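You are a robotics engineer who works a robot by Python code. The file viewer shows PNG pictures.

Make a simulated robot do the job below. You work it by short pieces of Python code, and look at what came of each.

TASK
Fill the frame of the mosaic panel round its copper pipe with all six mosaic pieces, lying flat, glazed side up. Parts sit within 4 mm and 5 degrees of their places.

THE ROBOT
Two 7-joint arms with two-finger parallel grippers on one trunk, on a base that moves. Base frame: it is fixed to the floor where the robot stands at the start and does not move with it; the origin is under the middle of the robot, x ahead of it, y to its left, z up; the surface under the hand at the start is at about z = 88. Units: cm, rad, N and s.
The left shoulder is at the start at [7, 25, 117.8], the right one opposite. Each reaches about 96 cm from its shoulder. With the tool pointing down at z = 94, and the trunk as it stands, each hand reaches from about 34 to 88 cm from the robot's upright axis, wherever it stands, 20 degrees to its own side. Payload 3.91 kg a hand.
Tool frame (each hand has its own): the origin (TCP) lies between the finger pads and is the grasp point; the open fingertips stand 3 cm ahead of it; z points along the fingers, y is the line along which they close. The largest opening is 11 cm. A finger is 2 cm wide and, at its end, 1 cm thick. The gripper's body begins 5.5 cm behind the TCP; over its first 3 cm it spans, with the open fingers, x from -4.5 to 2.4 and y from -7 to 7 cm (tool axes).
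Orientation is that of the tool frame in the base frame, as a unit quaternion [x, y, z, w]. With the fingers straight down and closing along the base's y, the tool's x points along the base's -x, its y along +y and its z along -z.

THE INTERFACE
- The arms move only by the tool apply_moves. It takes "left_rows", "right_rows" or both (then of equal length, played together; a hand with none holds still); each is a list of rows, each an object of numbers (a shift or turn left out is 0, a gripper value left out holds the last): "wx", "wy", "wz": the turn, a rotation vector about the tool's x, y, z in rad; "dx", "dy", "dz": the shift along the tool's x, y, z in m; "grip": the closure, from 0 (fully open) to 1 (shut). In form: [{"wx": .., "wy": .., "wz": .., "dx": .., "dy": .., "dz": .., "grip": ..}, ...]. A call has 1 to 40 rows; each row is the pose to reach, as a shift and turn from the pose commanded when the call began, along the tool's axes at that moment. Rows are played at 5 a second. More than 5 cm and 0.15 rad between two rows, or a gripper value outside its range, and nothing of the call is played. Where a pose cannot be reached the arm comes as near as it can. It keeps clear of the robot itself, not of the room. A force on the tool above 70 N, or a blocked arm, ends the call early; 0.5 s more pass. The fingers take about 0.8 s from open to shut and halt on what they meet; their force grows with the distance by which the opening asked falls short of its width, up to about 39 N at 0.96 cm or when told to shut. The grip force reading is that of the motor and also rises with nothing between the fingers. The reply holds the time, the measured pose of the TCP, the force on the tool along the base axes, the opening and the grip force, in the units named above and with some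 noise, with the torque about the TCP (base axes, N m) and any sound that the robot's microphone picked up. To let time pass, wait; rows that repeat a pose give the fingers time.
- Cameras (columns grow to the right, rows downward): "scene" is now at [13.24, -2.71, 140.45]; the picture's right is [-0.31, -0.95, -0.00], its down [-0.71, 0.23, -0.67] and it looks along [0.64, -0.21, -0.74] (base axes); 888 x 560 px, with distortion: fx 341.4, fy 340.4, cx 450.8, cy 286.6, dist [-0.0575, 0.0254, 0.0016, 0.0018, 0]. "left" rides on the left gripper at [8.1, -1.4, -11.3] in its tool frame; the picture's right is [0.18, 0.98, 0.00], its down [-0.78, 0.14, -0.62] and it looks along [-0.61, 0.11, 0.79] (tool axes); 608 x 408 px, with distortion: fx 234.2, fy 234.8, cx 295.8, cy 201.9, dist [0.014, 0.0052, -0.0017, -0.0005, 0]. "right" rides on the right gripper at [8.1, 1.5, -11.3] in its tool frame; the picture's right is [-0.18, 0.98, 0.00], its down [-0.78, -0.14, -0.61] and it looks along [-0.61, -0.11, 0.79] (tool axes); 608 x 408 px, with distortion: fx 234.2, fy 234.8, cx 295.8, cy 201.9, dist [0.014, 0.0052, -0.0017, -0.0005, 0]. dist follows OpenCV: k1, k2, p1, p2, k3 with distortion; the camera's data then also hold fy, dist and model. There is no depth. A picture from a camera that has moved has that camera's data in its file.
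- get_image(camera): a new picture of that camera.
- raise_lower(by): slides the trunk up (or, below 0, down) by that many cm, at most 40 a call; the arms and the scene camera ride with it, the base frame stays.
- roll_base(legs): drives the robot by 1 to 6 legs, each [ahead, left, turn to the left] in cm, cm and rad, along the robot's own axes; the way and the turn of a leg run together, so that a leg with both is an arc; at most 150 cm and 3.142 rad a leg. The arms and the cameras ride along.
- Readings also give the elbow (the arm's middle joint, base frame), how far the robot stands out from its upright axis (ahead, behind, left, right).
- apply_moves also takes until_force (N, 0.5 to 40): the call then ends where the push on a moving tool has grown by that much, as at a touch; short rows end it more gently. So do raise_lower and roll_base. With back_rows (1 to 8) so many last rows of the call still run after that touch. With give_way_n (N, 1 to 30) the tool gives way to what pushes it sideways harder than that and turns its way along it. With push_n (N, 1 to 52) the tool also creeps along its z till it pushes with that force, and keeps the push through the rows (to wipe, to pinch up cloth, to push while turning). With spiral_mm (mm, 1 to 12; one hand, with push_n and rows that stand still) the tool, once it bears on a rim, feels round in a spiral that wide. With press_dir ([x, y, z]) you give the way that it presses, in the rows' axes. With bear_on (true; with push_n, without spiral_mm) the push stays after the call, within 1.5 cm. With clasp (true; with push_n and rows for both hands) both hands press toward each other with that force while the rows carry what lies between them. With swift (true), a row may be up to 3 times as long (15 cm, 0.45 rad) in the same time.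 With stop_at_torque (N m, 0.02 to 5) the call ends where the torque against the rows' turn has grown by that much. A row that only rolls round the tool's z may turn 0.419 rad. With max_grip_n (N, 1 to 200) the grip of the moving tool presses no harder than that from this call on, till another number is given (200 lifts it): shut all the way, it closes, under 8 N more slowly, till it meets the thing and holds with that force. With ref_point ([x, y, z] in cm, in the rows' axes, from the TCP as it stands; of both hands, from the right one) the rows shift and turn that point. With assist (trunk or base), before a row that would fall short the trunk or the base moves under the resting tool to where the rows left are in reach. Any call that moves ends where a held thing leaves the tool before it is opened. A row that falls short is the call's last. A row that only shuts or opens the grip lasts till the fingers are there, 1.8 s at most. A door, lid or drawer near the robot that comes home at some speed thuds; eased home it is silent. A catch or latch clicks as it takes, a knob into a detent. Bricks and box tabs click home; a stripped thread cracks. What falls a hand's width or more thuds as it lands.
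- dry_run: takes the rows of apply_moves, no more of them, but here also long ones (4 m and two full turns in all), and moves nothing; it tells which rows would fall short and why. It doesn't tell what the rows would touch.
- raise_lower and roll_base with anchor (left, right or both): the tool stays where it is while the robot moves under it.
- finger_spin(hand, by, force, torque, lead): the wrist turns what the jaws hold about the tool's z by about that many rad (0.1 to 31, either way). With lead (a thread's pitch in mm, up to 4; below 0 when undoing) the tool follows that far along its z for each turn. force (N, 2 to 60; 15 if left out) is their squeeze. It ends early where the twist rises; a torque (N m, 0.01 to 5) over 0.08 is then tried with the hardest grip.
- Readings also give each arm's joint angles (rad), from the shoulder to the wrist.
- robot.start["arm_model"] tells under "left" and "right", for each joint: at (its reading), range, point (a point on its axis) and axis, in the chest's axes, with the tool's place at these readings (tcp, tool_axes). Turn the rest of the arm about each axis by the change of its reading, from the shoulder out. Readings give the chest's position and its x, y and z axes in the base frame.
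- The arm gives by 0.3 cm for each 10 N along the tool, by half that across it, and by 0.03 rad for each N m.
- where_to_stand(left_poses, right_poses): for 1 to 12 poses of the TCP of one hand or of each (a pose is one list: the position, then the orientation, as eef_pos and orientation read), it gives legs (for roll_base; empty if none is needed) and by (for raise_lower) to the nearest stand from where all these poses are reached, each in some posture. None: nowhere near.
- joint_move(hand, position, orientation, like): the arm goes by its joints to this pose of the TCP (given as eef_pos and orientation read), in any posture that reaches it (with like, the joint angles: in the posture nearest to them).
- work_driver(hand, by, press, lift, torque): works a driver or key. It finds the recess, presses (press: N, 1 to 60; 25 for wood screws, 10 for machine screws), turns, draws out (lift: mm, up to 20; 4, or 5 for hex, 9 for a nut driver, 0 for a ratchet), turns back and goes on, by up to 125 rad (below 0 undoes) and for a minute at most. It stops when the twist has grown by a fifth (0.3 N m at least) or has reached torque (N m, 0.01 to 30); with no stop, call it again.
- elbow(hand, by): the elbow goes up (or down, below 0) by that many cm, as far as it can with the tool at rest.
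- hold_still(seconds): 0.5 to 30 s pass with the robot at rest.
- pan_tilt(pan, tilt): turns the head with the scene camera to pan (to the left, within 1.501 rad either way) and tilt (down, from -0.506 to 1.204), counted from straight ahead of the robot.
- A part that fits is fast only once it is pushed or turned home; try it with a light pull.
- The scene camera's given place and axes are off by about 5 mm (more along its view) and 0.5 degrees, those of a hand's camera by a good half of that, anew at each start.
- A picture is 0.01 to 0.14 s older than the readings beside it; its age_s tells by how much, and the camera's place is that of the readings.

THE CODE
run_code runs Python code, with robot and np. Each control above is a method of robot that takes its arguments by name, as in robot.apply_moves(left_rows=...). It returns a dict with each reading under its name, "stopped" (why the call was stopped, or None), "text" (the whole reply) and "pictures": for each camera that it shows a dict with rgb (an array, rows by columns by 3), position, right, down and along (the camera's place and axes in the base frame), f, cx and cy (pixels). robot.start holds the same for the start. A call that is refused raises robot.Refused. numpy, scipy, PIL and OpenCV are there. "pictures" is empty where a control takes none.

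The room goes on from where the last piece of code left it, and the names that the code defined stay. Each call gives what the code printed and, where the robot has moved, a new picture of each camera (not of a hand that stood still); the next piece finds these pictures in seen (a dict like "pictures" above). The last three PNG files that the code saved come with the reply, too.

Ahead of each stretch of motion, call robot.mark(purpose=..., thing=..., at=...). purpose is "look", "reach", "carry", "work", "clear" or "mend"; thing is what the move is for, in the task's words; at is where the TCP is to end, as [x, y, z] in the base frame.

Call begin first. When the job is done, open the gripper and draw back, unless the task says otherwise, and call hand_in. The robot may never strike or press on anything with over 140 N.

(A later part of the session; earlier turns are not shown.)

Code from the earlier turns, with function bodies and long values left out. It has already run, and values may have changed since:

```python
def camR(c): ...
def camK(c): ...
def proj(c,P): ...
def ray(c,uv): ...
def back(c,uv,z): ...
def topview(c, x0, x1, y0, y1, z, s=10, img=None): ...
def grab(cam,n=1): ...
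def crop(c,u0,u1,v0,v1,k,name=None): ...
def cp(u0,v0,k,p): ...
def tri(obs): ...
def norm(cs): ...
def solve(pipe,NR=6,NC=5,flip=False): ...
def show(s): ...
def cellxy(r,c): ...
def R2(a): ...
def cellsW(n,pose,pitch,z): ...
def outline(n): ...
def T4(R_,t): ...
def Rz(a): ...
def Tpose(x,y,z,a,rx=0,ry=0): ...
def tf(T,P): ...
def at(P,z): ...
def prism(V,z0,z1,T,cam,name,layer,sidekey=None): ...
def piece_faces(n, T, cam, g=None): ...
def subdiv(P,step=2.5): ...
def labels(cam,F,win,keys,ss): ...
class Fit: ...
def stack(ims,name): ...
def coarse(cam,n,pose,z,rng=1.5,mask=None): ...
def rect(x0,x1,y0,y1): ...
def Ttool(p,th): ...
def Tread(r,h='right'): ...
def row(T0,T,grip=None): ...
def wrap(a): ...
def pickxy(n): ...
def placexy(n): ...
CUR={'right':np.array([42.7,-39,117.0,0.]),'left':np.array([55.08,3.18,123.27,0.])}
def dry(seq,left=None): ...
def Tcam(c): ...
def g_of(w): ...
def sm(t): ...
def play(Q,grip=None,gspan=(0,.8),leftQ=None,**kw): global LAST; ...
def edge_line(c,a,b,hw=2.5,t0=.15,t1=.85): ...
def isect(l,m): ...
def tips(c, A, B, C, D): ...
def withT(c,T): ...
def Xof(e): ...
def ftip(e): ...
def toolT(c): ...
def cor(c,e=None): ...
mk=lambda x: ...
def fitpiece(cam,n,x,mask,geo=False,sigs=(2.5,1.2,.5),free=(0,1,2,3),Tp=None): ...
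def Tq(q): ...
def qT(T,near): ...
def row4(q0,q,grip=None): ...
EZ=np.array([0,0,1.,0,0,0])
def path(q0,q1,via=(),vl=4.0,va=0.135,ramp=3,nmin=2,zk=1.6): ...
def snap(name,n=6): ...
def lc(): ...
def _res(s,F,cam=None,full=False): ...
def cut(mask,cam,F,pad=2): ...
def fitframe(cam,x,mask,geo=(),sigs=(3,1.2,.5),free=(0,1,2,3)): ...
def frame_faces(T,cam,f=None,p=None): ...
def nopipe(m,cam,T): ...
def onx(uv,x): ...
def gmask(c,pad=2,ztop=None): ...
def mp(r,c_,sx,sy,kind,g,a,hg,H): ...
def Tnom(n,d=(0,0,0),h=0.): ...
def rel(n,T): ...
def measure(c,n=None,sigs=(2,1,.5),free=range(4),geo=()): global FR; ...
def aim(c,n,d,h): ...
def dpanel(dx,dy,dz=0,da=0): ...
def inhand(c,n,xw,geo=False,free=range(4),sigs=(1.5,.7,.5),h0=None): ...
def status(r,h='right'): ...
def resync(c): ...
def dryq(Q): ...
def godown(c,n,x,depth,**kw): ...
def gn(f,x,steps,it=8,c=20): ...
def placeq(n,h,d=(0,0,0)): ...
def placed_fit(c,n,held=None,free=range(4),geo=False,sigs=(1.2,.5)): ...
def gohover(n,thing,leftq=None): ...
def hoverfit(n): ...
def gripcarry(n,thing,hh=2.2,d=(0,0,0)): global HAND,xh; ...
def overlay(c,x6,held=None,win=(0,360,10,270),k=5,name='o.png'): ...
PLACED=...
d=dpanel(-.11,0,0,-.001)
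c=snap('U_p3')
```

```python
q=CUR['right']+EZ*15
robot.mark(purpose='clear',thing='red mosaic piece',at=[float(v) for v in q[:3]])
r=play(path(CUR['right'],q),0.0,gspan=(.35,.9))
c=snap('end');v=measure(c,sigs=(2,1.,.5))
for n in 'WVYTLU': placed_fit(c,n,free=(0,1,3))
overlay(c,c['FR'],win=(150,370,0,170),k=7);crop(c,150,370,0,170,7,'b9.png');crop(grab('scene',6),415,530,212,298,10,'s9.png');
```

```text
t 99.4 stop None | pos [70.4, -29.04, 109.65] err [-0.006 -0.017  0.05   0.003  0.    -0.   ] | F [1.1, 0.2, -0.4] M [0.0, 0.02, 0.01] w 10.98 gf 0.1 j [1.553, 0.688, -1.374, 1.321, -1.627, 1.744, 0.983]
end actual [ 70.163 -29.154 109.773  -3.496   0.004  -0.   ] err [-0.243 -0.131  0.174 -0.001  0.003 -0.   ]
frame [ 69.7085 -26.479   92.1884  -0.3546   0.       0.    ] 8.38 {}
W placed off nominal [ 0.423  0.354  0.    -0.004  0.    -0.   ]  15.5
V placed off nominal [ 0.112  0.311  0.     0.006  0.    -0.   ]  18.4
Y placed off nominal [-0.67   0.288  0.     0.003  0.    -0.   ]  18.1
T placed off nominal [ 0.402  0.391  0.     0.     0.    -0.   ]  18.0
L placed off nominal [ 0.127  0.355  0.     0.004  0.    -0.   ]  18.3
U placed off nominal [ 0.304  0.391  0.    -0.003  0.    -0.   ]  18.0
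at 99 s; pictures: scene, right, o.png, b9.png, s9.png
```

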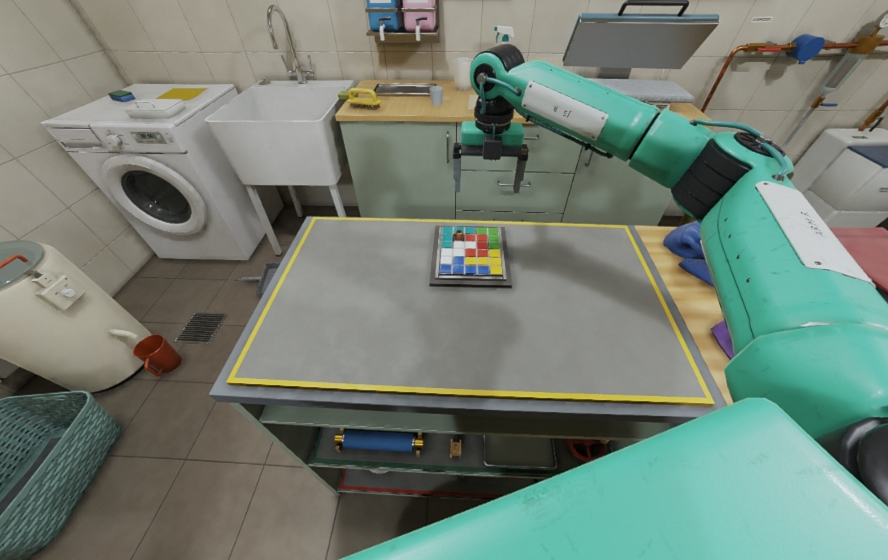

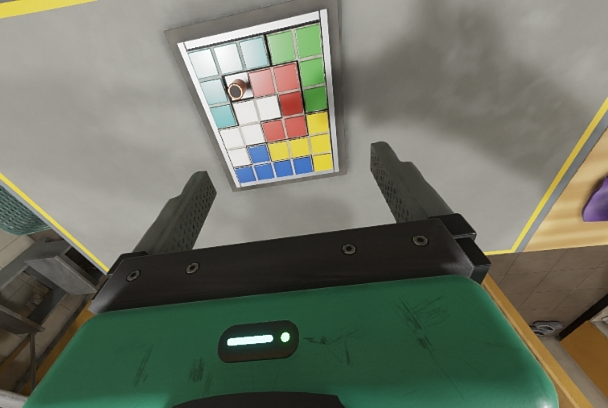

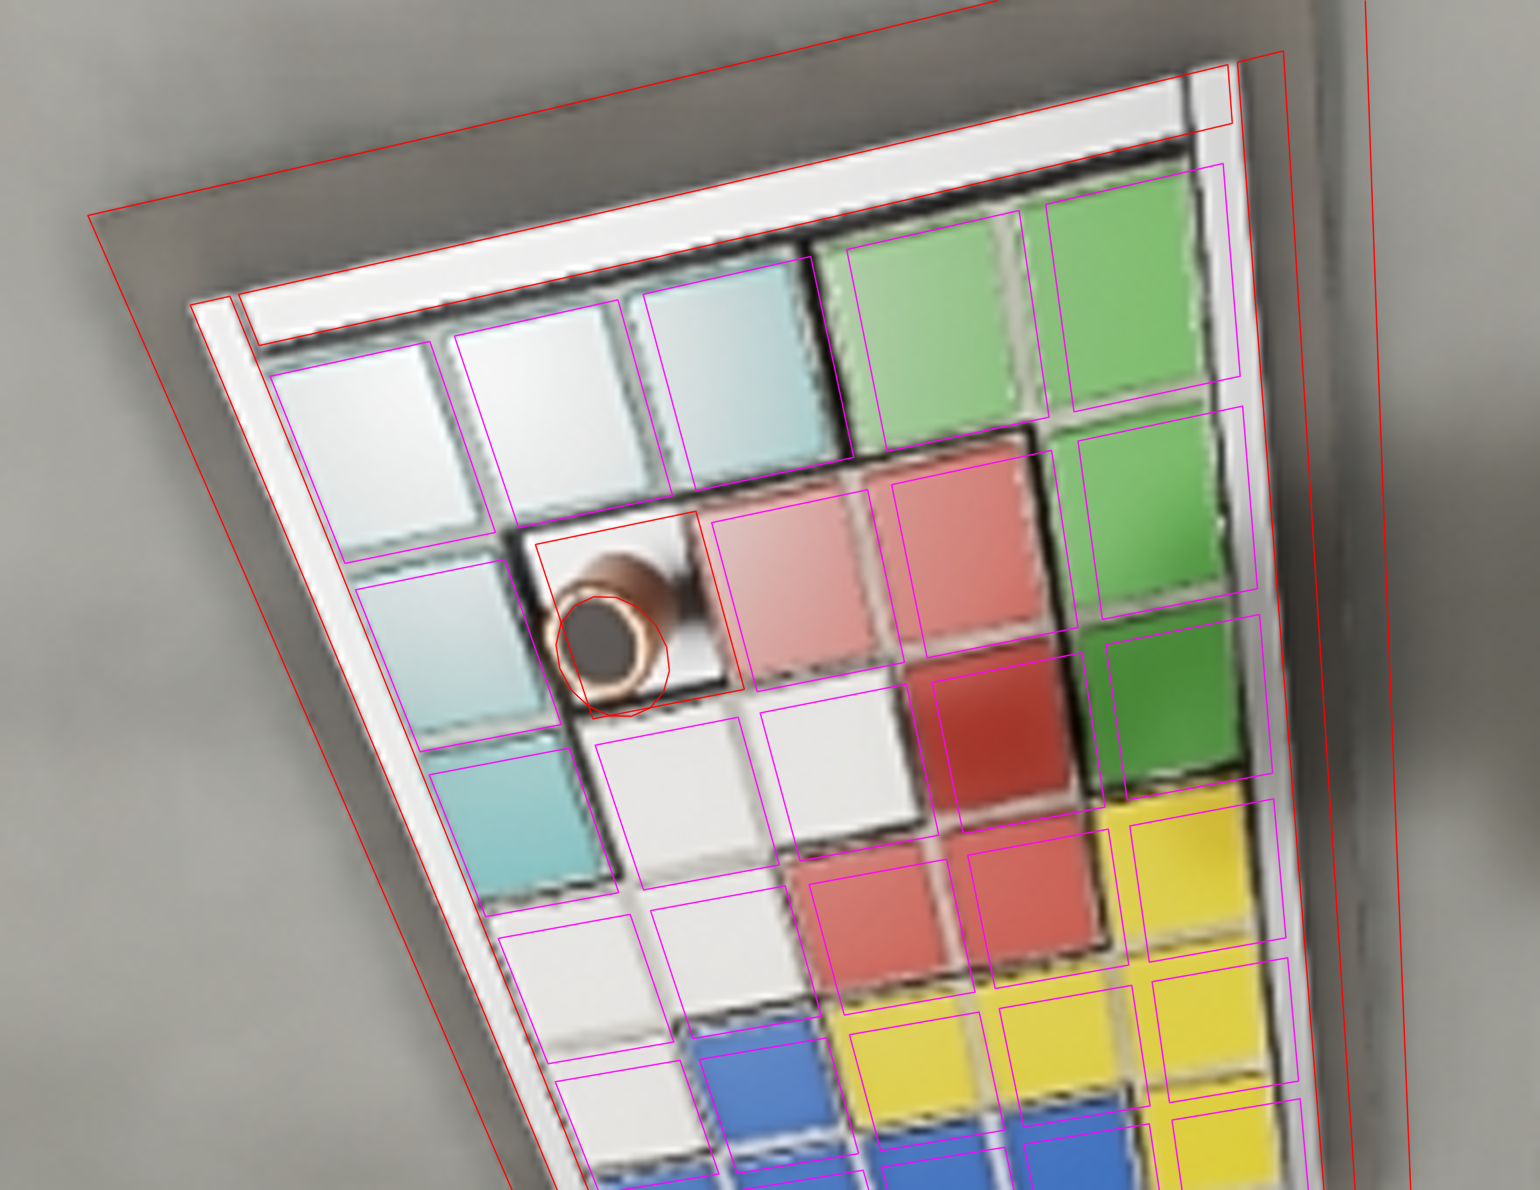

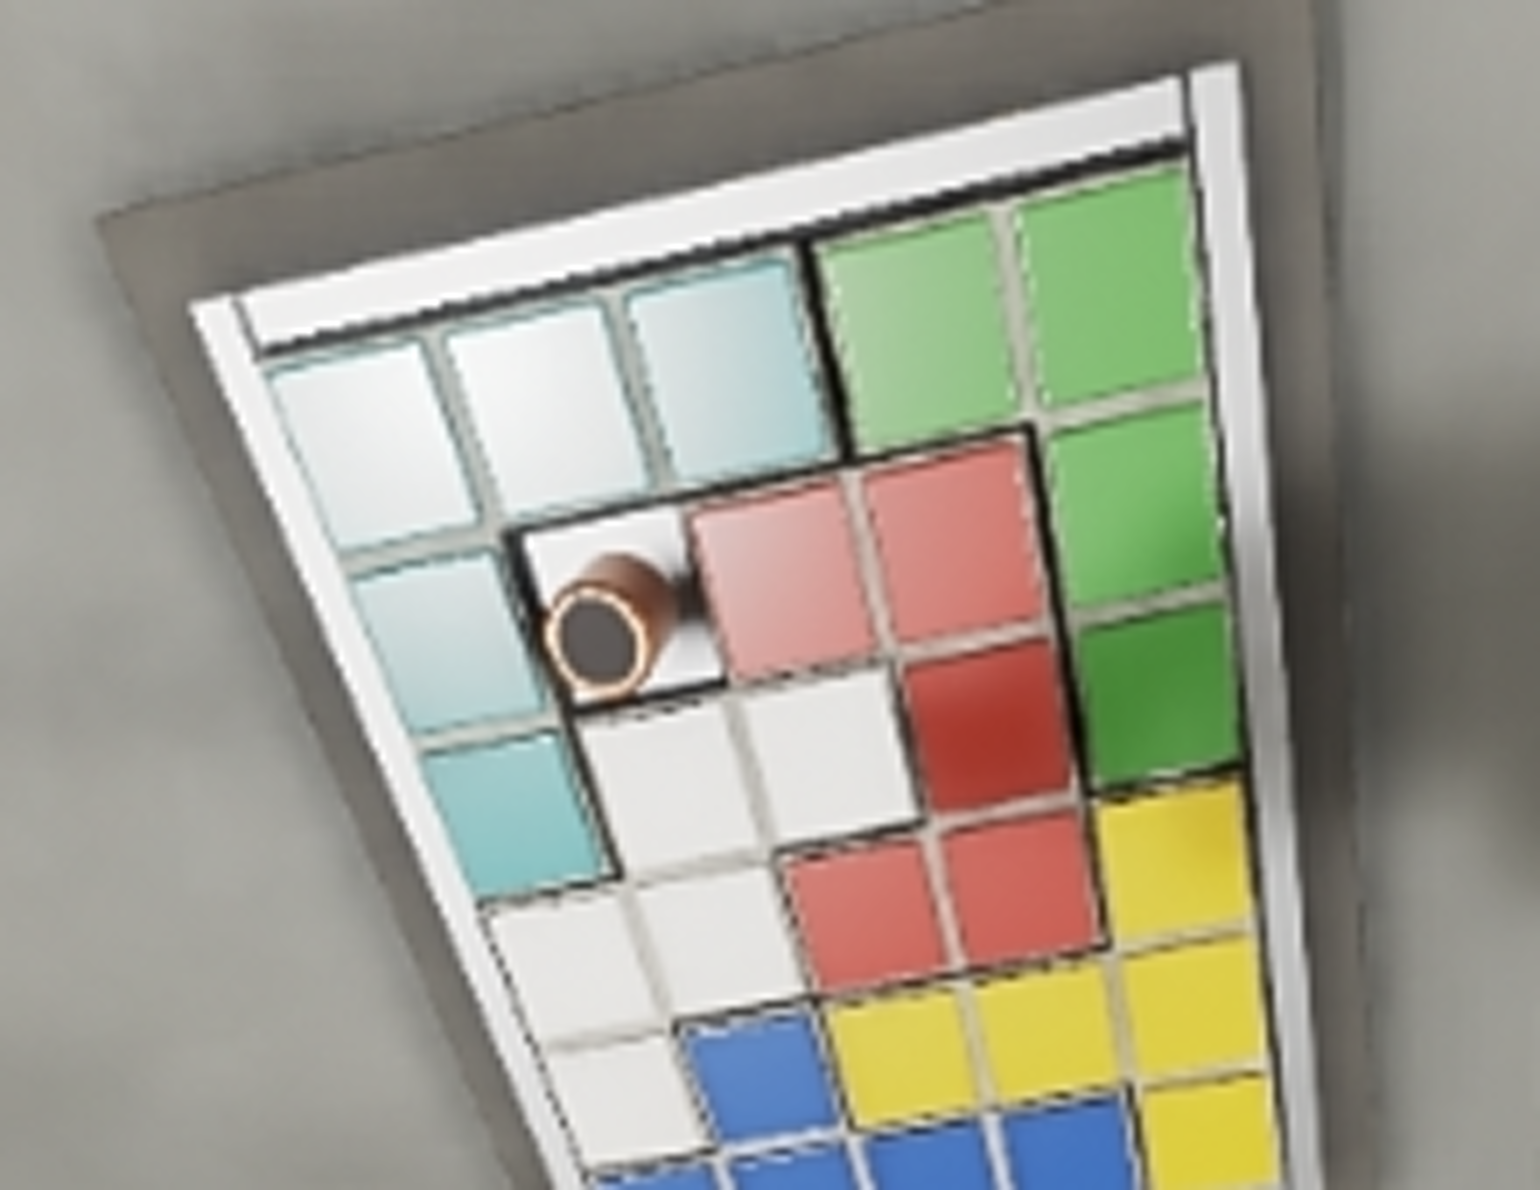

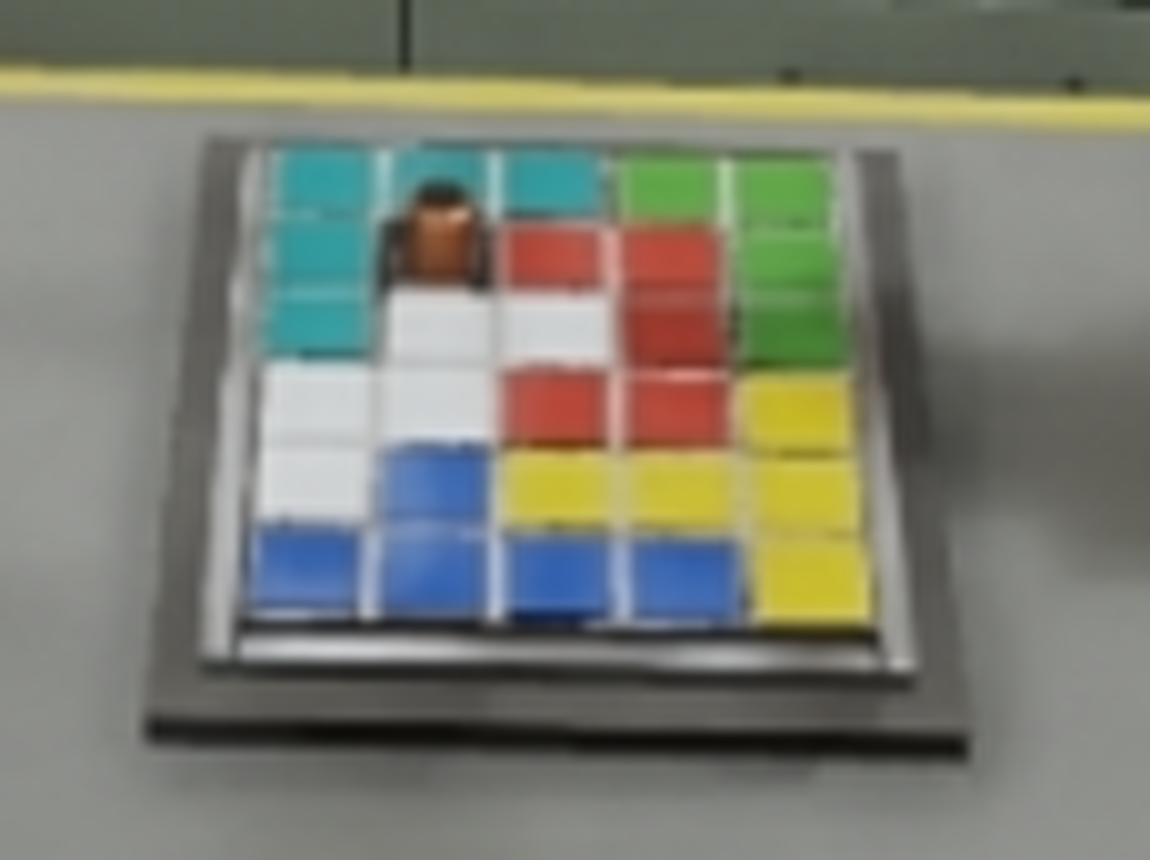

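```python
FR=np.array([69.75,-25.95,90.95,-.354]);v=measure(c,sigs=(.7,.5))
for n in 'WVYTLU': placed_fit(c,n,free=(0,1,3),sigs=(.8,.5))
overlay(c,c['FR'],win=(150,370,0,200),k=6)
```

```text
frame [ 69.8834 -25.9866  90.9491  -0.3546   0.       0.    ] 7.76 {}
W placed off nominal [ 0.017  0.005  0.    -0.004  0.    -0.   ]  5.1
V placed off nominal [ 0.031  0.101  0.    -0.005  0.    -0.   ]  9.6
Y placed off nominal [-0.035  0.014  0.    -0.007  0.    -0.   ]  9.9
T placed off nominal [-0.022 -0.036  0.     0.003  0.    -0.   ]  7.5
L placed off nominal [ 0.005 -0.118  0.     0.004  0.    -0.   ]  10.3
U placed off nominal [-0.021  0.021  0.     0.001  0.    -0.   ]  9.0
at 99 s; pictures: o.png
```

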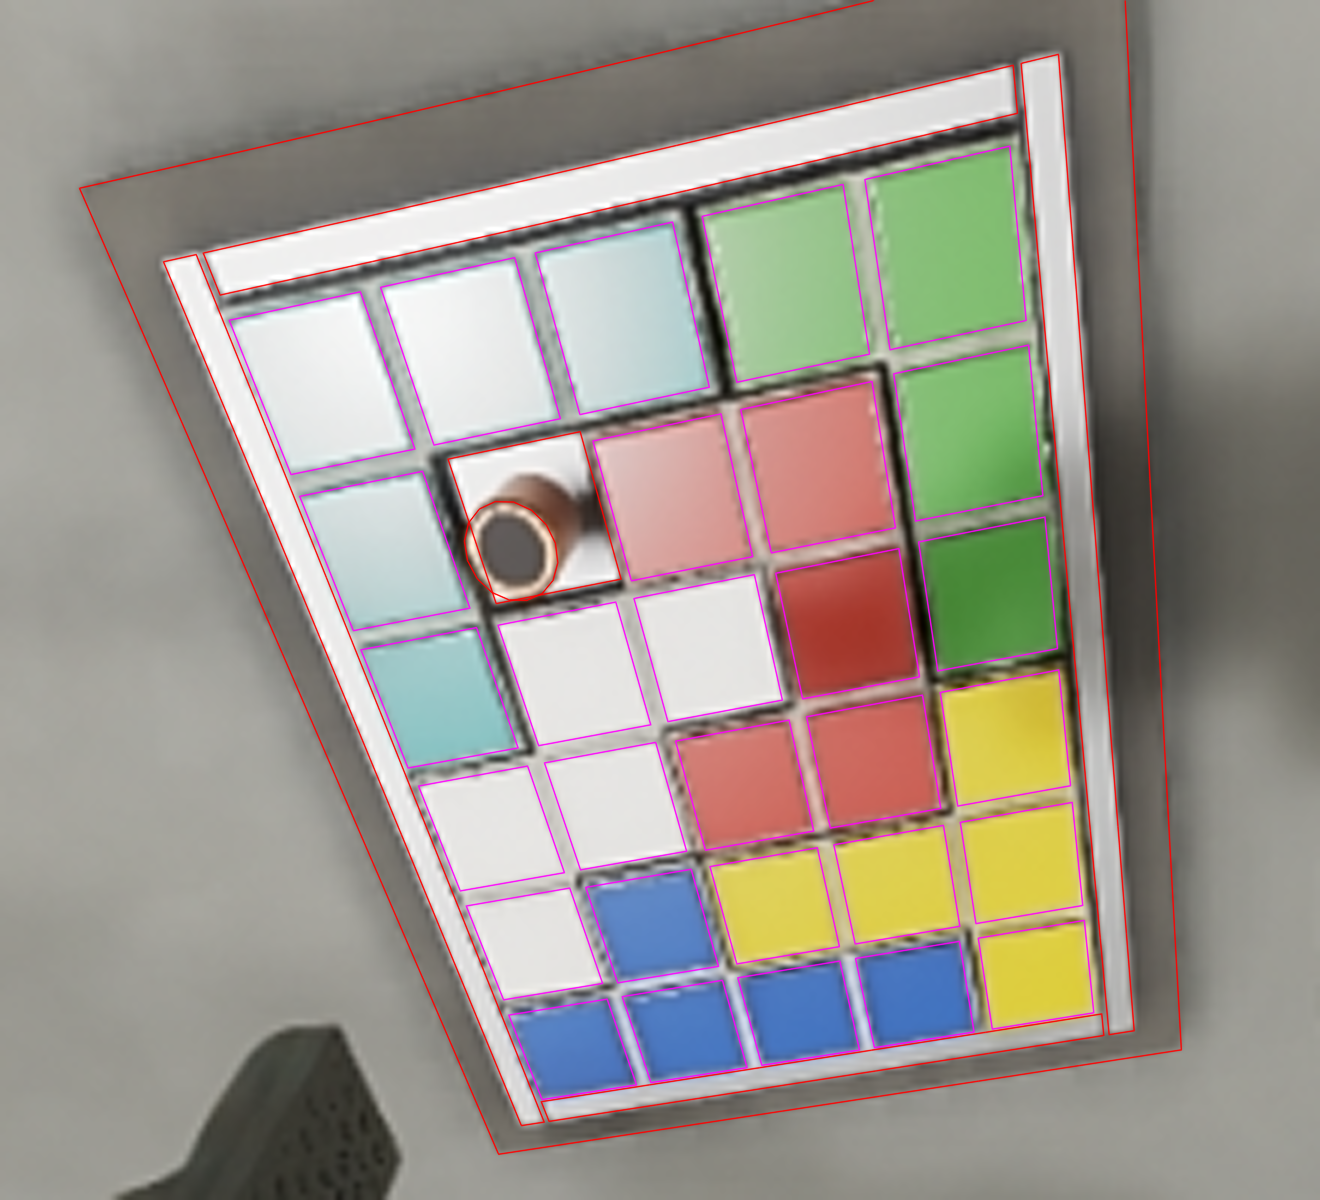

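Request:
hand_in()

```text
Handed in.
```

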